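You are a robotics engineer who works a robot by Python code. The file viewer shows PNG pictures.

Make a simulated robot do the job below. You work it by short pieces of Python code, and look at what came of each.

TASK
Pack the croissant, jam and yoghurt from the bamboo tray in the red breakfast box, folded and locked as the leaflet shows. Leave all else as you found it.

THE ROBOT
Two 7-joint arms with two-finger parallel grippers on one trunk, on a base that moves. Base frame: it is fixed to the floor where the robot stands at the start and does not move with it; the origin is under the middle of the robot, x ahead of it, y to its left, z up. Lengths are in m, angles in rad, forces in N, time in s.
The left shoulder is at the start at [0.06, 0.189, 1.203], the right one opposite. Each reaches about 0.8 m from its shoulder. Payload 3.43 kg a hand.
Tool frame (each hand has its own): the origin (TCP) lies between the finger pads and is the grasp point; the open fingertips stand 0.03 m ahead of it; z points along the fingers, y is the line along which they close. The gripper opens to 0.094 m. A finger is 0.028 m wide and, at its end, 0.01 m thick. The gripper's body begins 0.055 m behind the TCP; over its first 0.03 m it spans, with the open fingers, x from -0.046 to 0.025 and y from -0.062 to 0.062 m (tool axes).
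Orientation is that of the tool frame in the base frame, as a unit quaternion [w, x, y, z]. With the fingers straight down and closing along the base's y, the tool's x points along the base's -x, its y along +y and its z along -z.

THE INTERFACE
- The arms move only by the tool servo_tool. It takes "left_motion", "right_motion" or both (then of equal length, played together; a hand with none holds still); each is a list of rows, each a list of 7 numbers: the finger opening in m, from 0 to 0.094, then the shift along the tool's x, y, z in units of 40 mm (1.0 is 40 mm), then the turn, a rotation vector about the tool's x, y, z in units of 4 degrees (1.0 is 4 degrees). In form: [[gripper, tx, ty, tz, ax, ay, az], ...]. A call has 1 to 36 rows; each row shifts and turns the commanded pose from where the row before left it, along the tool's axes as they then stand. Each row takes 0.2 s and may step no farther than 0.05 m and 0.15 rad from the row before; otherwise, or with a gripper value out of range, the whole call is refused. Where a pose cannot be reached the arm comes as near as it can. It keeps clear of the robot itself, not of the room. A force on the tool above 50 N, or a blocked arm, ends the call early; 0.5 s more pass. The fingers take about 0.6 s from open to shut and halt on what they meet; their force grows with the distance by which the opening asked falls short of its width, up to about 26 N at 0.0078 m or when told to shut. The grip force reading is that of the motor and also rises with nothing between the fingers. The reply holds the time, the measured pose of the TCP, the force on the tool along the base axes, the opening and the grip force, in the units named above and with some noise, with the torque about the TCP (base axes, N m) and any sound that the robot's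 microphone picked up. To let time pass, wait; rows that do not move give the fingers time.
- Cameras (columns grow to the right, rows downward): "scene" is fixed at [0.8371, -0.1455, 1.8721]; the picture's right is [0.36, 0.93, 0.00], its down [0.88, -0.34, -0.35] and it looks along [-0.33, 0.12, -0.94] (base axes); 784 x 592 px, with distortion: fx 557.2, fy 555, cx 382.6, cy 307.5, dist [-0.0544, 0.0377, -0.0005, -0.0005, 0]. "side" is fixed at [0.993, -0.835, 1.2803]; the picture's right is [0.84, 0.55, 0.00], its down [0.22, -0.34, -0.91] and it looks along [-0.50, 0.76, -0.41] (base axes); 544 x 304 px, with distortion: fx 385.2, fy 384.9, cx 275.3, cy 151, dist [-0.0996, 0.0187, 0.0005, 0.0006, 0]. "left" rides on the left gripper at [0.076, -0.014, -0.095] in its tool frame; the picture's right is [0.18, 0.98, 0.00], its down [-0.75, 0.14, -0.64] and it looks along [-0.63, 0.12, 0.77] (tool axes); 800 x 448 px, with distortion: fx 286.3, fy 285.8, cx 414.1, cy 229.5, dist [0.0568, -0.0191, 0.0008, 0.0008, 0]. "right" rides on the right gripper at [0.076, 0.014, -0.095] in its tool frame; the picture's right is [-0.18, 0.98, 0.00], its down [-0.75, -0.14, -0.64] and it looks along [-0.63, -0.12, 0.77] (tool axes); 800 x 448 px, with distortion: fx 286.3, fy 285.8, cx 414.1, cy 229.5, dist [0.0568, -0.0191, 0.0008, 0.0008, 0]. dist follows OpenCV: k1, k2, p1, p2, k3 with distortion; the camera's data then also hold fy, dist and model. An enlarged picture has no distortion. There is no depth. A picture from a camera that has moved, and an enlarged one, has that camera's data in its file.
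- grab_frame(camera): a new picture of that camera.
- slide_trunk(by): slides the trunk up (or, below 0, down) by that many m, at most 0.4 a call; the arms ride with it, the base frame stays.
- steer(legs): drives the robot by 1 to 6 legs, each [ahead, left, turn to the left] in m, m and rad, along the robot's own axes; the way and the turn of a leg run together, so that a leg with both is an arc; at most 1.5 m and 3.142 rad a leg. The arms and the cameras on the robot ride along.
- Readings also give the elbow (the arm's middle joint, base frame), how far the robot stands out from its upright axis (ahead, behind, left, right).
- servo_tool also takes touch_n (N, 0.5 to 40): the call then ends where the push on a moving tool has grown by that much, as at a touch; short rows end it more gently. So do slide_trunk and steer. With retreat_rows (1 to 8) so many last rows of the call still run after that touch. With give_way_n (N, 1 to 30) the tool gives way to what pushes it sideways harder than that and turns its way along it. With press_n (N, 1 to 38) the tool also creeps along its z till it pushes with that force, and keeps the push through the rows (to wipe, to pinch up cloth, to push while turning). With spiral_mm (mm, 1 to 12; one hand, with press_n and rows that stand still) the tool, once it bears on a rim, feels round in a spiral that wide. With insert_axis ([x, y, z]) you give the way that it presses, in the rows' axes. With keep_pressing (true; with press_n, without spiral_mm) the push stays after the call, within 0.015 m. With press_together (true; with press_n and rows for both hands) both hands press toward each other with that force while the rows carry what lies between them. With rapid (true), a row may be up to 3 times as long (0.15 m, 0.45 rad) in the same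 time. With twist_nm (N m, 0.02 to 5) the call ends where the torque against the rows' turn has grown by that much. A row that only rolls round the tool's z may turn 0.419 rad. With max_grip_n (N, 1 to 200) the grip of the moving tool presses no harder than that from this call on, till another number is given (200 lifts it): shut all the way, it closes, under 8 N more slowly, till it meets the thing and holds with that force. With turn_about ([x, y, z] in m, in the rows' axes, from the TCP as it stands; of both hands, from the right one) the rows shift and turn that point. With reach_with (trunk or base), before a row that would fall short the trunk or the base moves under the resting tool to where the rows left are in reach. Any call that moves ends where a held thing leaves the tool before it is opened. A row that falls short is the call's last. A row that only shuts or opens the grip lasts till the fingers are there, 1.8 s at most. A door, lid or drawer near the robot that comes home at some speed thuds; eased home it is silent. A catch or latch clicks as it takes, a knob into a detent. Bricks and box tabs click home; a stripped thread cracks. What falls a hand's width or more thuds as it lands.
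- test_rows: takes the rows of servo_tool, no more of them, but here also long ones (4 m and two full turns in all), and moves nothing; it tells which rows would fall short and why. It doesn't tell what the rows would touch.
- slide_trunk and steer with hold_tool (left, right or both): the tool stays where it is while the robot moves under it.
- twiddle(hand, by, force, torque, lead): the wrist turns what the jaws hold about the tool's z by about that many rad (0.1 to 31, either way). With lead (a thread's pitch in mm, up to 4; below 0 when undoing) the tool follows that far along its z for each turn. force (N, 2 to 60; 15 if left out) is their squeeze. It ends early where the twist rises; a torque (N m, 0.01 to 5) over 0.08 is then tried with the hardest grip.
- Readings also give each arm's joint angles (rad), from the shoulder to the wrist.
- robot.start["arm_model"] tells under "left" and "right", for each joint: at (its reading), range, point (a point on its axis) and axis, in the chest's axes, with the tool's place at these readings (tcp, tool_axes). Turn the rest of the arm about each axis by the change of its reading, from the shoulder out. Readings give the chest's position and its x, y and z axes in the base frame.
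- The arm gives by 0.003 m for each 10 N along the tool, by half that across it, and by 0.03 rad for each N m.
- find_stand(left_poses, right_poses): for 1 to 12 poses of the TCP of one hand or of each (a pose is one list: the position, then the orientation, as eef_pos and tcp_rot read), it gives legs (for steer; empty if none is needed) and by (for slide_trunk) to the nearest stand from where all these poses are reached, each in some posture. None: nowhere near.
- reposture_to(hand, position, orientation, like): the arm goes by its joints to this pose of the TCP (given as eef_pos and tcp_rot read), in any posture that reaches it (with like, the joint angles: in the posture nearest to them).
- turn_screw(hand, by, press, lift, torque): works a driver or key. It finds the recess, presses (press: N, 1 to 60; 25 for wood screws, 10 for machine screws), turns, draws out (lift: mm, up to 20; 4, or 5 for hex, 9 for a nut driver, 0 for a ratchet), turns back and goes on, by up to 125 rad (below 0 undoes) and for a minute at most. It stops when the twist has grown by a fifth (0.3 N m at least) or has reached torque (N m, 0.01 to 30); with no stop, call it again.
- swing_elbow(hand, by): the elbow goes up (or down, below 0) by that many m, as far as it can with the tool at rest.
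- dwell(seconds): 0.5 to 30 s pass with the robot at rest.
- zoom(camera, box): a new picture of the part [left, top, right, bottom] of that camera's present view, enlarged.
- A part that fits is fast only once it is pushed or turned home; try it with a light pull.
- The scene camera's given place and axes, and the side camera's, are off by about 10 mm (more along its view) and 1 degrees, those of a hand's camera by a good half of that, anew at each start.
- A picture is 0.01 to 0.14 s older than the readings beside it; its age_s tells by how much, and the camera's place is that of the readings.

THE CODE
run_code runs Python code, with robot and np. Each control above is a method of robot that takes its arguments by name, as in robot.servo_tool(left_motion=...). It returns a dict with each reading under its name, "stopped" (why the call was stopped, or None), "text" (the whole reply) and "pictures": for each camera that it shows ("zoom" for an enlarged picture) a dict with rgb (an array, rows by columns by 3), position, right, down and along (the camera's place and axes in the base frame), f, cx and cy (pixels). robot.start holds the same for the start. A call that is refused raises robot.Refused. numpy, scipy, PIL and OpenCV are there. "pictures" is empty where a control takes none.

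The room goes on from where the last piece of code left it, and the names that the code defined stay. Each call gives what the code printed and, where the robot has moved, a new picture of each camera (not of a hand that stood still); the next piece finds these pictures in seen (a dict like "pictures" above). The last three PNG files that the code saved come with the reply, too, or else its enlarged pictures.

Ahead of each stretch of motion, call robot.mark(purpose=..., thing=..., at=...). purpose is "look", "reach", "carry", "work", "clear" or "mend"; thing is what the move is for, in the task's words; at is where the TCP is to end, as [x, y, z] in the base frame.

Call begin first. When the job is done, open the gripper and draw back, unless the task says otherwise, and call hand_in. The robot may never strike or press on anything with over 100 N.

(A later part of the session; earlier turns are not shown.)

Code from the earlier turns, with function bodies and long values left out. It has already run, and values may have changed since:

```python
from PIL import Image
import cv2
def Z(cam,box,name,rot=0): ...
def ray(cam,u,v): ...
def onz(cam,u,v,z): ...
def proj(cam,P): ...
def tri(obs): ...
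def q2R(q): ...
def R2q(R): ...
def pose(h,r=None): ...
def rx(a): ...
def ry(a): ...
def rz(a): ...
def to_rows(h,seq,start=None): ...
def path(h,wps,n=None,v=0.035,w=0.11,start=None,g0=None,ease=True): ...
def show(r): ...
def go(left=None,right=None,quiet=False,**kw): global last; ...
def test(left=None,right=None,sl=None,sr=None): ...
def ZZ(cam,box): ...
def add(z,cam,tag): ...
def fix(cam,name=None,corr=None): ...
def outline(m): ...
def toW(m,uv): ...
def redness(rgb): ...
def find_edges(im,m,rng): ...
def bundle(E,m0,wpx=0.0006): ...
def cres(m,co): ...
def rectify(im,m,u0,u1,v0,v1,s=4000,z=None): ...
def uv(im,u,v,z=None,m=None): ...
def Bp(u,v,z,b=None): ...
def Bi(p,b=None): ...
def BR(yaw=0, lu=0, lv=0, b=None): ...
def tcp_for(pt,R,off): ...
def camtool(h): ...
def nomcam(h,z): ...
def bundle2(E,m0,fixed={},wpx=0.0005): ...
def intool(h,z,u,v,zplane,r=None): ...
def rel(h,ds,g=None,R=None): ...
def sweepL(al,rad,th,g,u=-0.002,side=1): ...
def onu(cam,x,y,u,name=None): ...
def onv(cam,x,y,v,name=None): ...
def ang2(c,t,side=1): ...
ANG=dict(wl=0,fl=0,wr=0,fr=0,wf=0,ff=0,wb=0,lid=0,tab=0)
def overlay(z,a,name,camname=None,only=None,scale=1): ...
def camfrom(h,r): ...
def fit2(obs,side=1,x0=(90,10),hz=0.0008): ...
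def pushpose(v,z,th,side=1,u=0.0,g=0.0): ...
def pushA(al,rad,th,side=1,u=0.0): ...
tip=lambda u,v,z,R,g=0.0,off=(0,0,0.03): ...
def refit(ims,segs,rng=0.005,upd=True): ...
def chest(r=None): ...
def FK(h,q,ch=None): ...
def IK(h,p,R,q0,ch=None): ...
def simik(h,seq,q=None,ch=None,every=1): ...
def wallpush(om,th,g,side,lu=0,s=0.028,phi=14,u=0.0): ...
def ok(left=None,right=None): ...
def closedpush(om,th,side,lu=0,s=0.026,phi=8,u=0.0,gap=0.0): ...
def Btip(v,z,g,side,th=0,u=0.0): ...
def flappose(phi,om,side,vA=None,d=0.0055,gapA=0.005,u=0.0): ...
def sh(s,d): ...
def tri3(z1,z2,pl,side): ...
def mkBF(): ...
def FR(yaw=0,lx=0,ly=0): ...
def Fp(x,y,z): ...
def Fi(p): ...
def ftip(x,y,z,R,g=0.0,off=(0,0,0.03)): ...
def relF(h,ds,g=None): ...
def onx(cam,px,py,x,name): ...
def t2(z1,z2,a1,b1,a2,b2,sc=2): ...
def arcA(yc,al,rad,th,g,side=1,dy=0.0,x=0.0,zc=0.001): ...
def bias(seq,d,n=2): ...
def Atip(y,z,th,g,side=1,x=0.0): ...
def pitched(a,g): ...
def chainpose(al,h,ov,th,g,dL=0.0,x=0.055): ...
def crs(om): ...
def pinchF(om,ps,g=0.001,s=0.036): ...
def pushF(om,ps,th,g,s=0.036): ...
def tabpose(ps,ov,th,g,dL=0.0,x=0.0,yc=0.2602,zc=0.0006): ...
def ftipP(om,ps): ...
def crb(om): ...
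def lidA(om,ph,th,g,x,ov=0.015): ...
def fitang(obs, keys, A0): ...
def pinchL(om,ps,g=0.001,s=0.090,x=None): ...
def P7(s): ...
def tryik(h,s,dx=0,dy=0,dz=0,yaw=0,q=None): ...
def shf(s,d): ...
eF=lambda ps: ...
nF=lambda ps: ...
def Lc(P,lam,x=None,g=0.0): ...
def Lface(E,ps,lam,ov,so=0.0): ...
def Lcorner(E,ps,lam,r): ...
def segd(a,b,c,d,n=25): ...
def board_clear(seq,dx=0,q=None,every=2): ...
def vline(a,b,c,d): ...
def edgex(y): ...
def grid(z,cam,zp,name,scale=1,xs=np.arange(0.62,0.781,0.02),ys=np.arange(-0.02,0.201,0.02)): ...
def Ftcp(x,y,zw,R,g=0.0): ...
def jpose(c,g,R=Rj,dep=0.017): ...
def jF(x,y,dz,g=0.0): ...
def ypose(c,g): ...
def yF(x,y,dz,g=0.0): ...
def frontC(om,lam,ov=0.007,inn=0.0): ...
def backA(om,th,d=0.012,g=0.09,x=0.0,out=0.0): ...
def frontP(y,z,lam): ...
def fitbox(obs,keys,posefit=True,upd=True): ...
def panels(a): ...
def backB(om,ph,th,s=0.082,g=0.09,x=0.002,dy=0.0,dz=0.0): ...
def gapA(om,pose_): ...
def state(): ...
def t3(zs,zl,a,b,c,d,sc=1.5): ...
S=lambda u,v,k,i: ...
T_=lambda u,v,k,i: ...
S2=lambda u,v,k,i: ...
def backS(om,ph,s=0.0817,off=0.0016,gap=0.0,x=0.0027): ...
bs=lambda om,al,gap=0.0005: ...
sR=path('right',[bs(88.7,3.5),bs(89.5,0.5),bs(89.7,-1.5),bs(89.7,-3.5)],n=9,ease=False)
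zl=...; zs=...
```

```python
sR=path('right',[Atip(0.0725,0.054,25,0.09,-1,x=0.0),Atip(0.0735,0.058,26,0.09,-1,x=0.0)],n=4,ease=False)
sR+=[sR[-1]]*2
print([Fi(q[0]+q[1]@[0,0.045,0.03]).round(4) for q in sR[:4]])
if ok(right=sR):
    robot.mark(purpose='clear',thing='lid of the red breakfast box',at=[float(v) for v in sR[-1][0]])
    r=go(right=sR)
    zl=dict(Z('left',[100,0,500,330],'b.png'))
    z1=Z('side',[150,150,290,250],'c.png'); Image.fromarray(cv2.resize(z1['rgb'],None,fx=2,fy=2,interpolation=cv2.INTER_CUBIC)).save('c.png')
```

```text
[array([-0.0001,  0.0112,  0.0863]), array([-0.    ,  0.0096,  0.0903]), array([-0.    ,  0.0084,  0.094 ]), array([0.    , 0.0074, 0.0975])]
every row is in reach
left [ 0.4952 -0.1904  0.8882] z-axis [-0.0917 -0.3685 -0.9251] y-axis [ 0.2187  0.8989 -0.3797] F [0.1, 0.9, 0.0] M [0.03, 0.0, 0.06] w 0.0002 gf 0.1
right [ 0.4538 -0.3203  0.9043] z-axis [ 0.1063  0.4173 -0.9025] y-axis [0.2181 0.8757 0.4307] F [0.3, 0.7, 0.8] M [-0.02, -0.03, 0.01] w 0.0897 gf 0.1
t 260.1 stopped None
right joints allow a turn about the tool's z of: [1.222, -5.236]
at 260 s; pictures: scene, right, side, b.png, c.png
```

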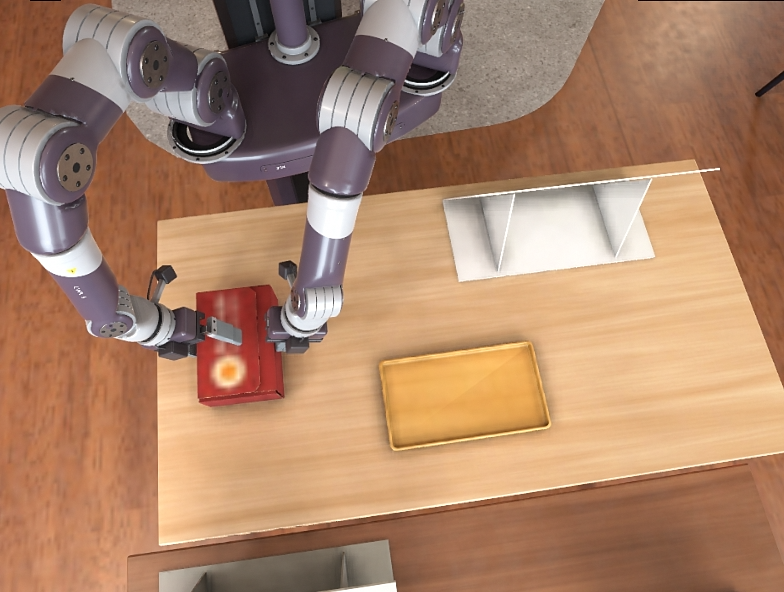

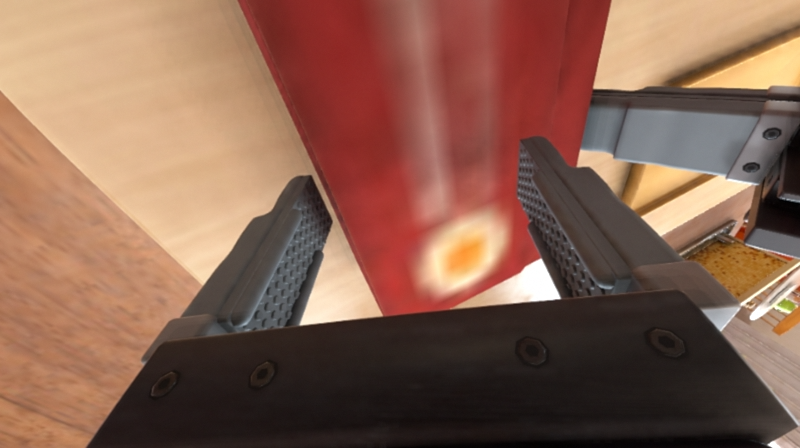

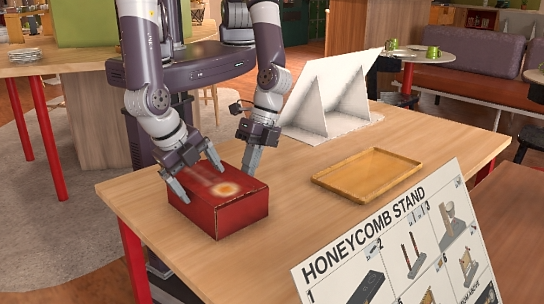

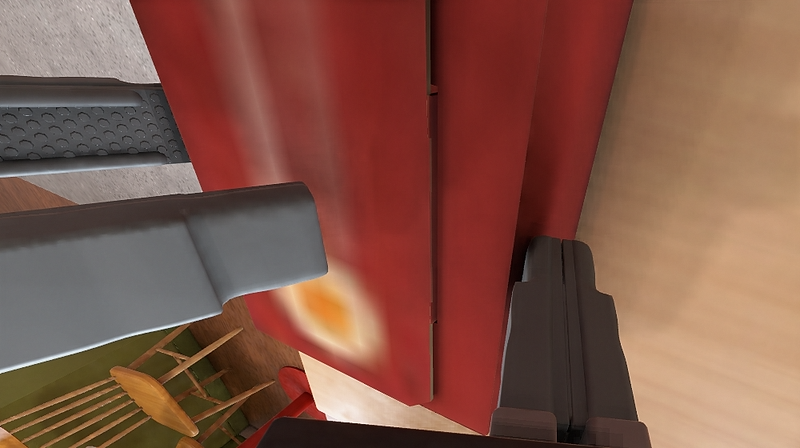

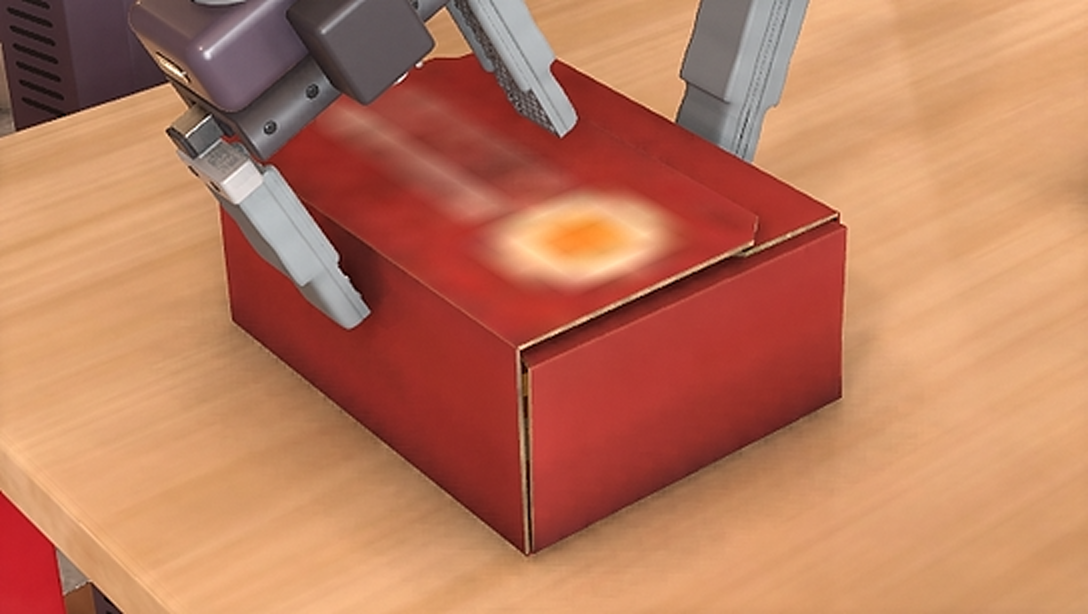

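```python
sL=path('left',[frontP(0.088,0.075,22),ftip(0.012,0.15,0.125,FR(0,0,17),0.04),ftip(0.015,0.19,0.165,FR(0,0,12),0.09)],n=10,g0=0.0)
sR=path('right',[Atip(0.092,0.078,26,0.09,-1,x=0.0),Atip(0.19,0.15,24,0.09,-1,x=-0.005)],n=10)
if ok(left=sL,right=sR):
    robot.mark(purpose='clear',thing='red breakfast box',at=[float(v) for v in sL[-1][0]])
    r=go(left=sL,right=sR)
    r=robot.dwell(seconds=3); last=r; print(r['text'].split('chest axes')[1])
    ANG.update(wf=90,ff=90,wb=90,lid=90,tab=90)
    z1=Z('side',[150,150,290,250],'a0.png'); z2=Z('scene',[170,270,320,420],'b0.png')
    overlay(z1,ANG,'a.png','side',scale=2,only=['wl','wb','lid','wf']); overlay(z2,ANG,'b.png','scene',scale=1,only=['wl','wr','wb','lid','wf'])
```

```text
every row is in reach
left [ 0.5224 -0.0871  0.9941] z-axis [-0.048  -0.2025 -0.9781] y-axis [ 0.2285  0.951  -0.2081] F [0.2, -0.2, -0.8] M [0.01, -0.01, 0.01] w 0.0901 gf 0.1
right [ 0.4177 -0.4302  0.9973] z-axis [ 0.0983  0.398  -0.9121] y-axis [0.2125 0.887  0.4099] F [-1.1, 0.4, -0.1] M [-0.01, 0.02, 0.01] w 0.0897 gf 0.2
t 262.6 stopped None
left joints allow a turn about the tool's z of: [3.142, -2.967] | right joints allow a turn about the tool's z of: [0.873, -5.061]
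: [[1.0, 0.0014, -0.0013], [-0.0014, 1.0, 0.0016], [0.0013, -0.0016, 1.0]]
at 266 s; pictures: scene, right, left, side, b0.png, a.png, b.png
```

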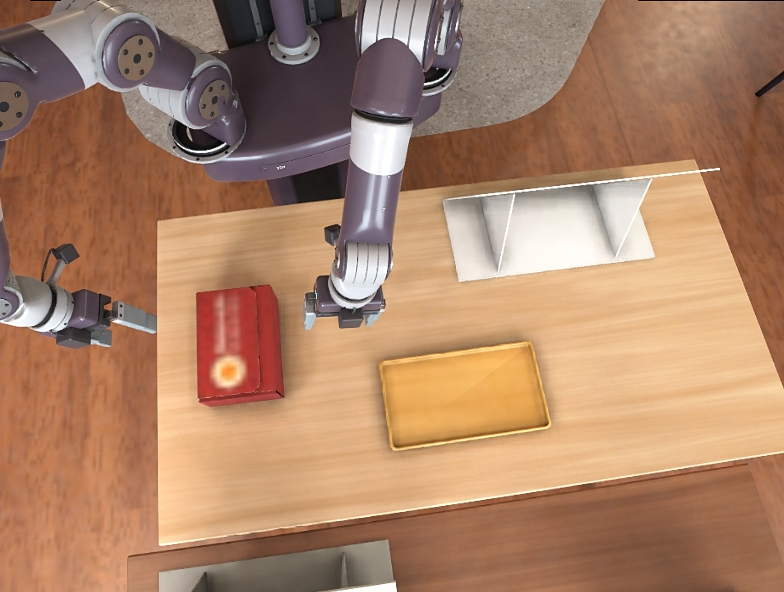

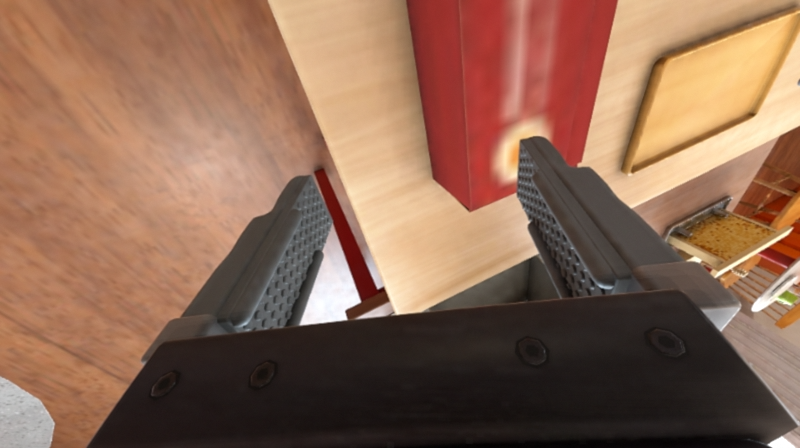

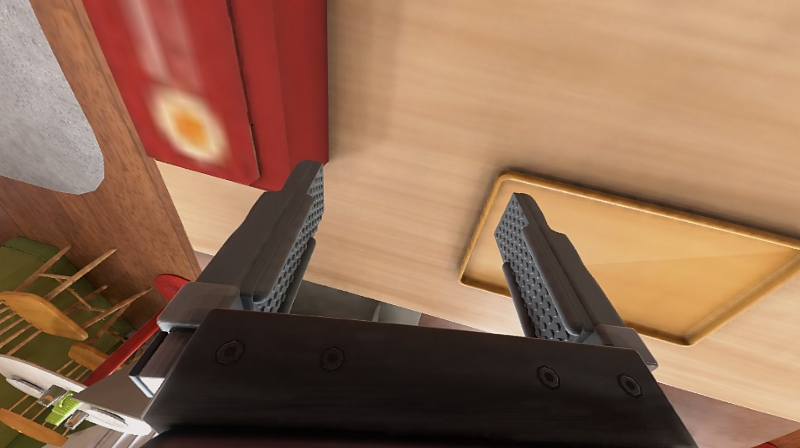

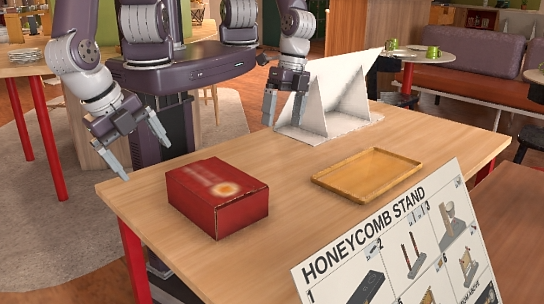

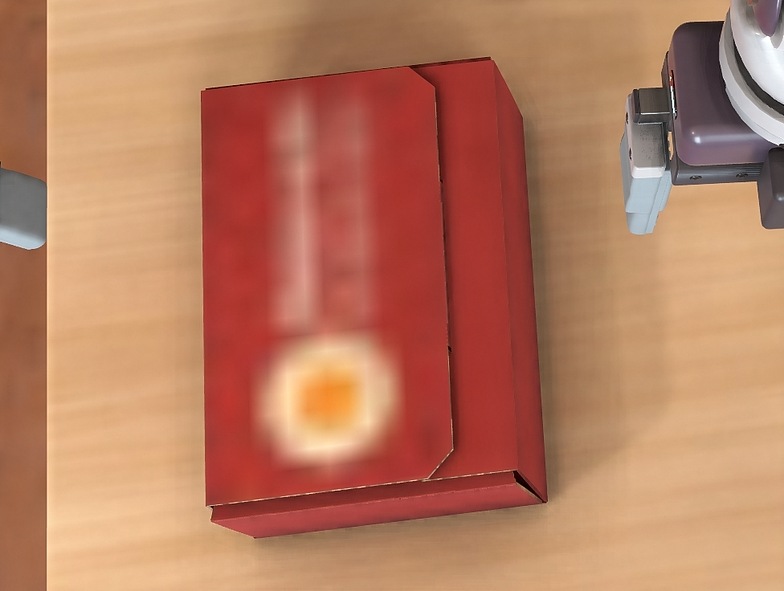

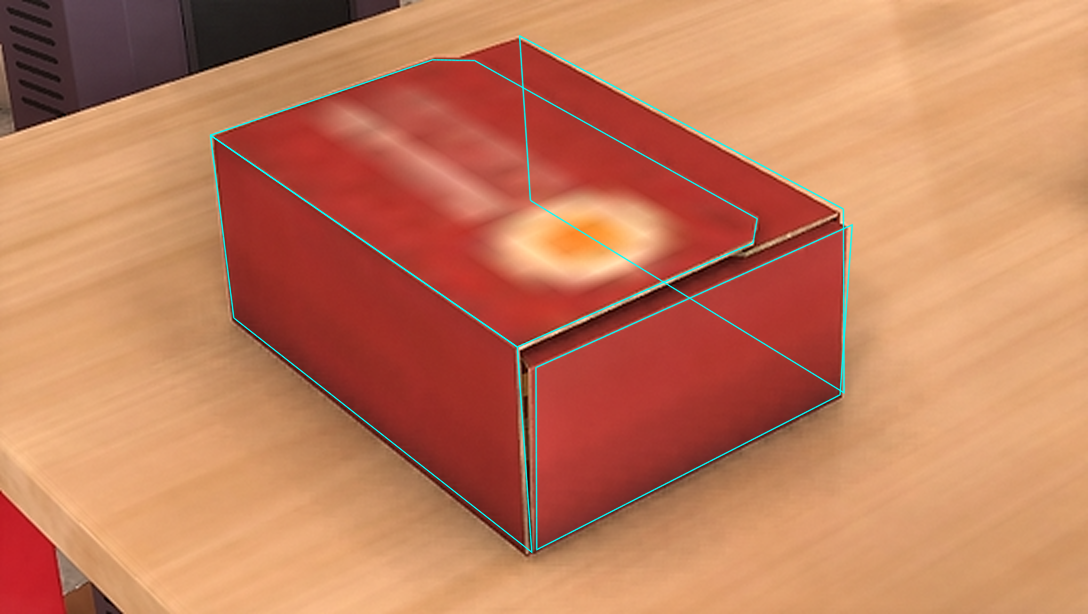

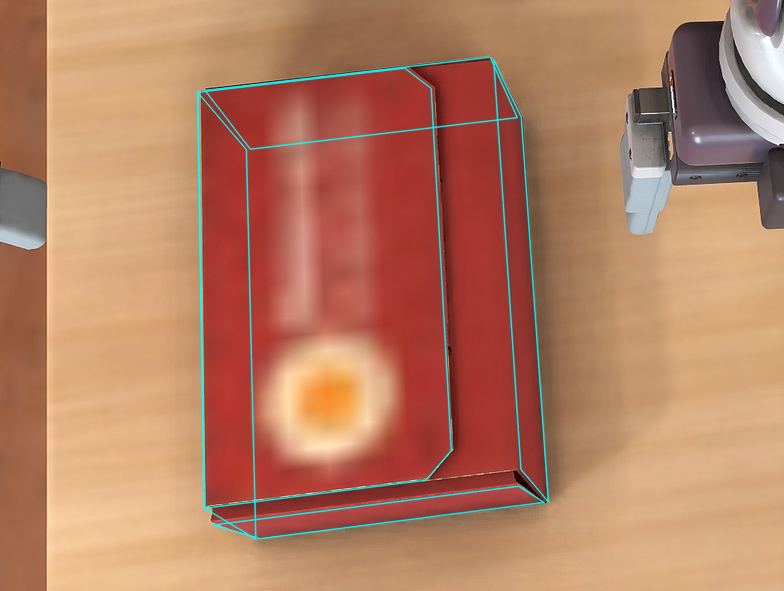

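Request:
hand_in()

```text
Handed in.
```

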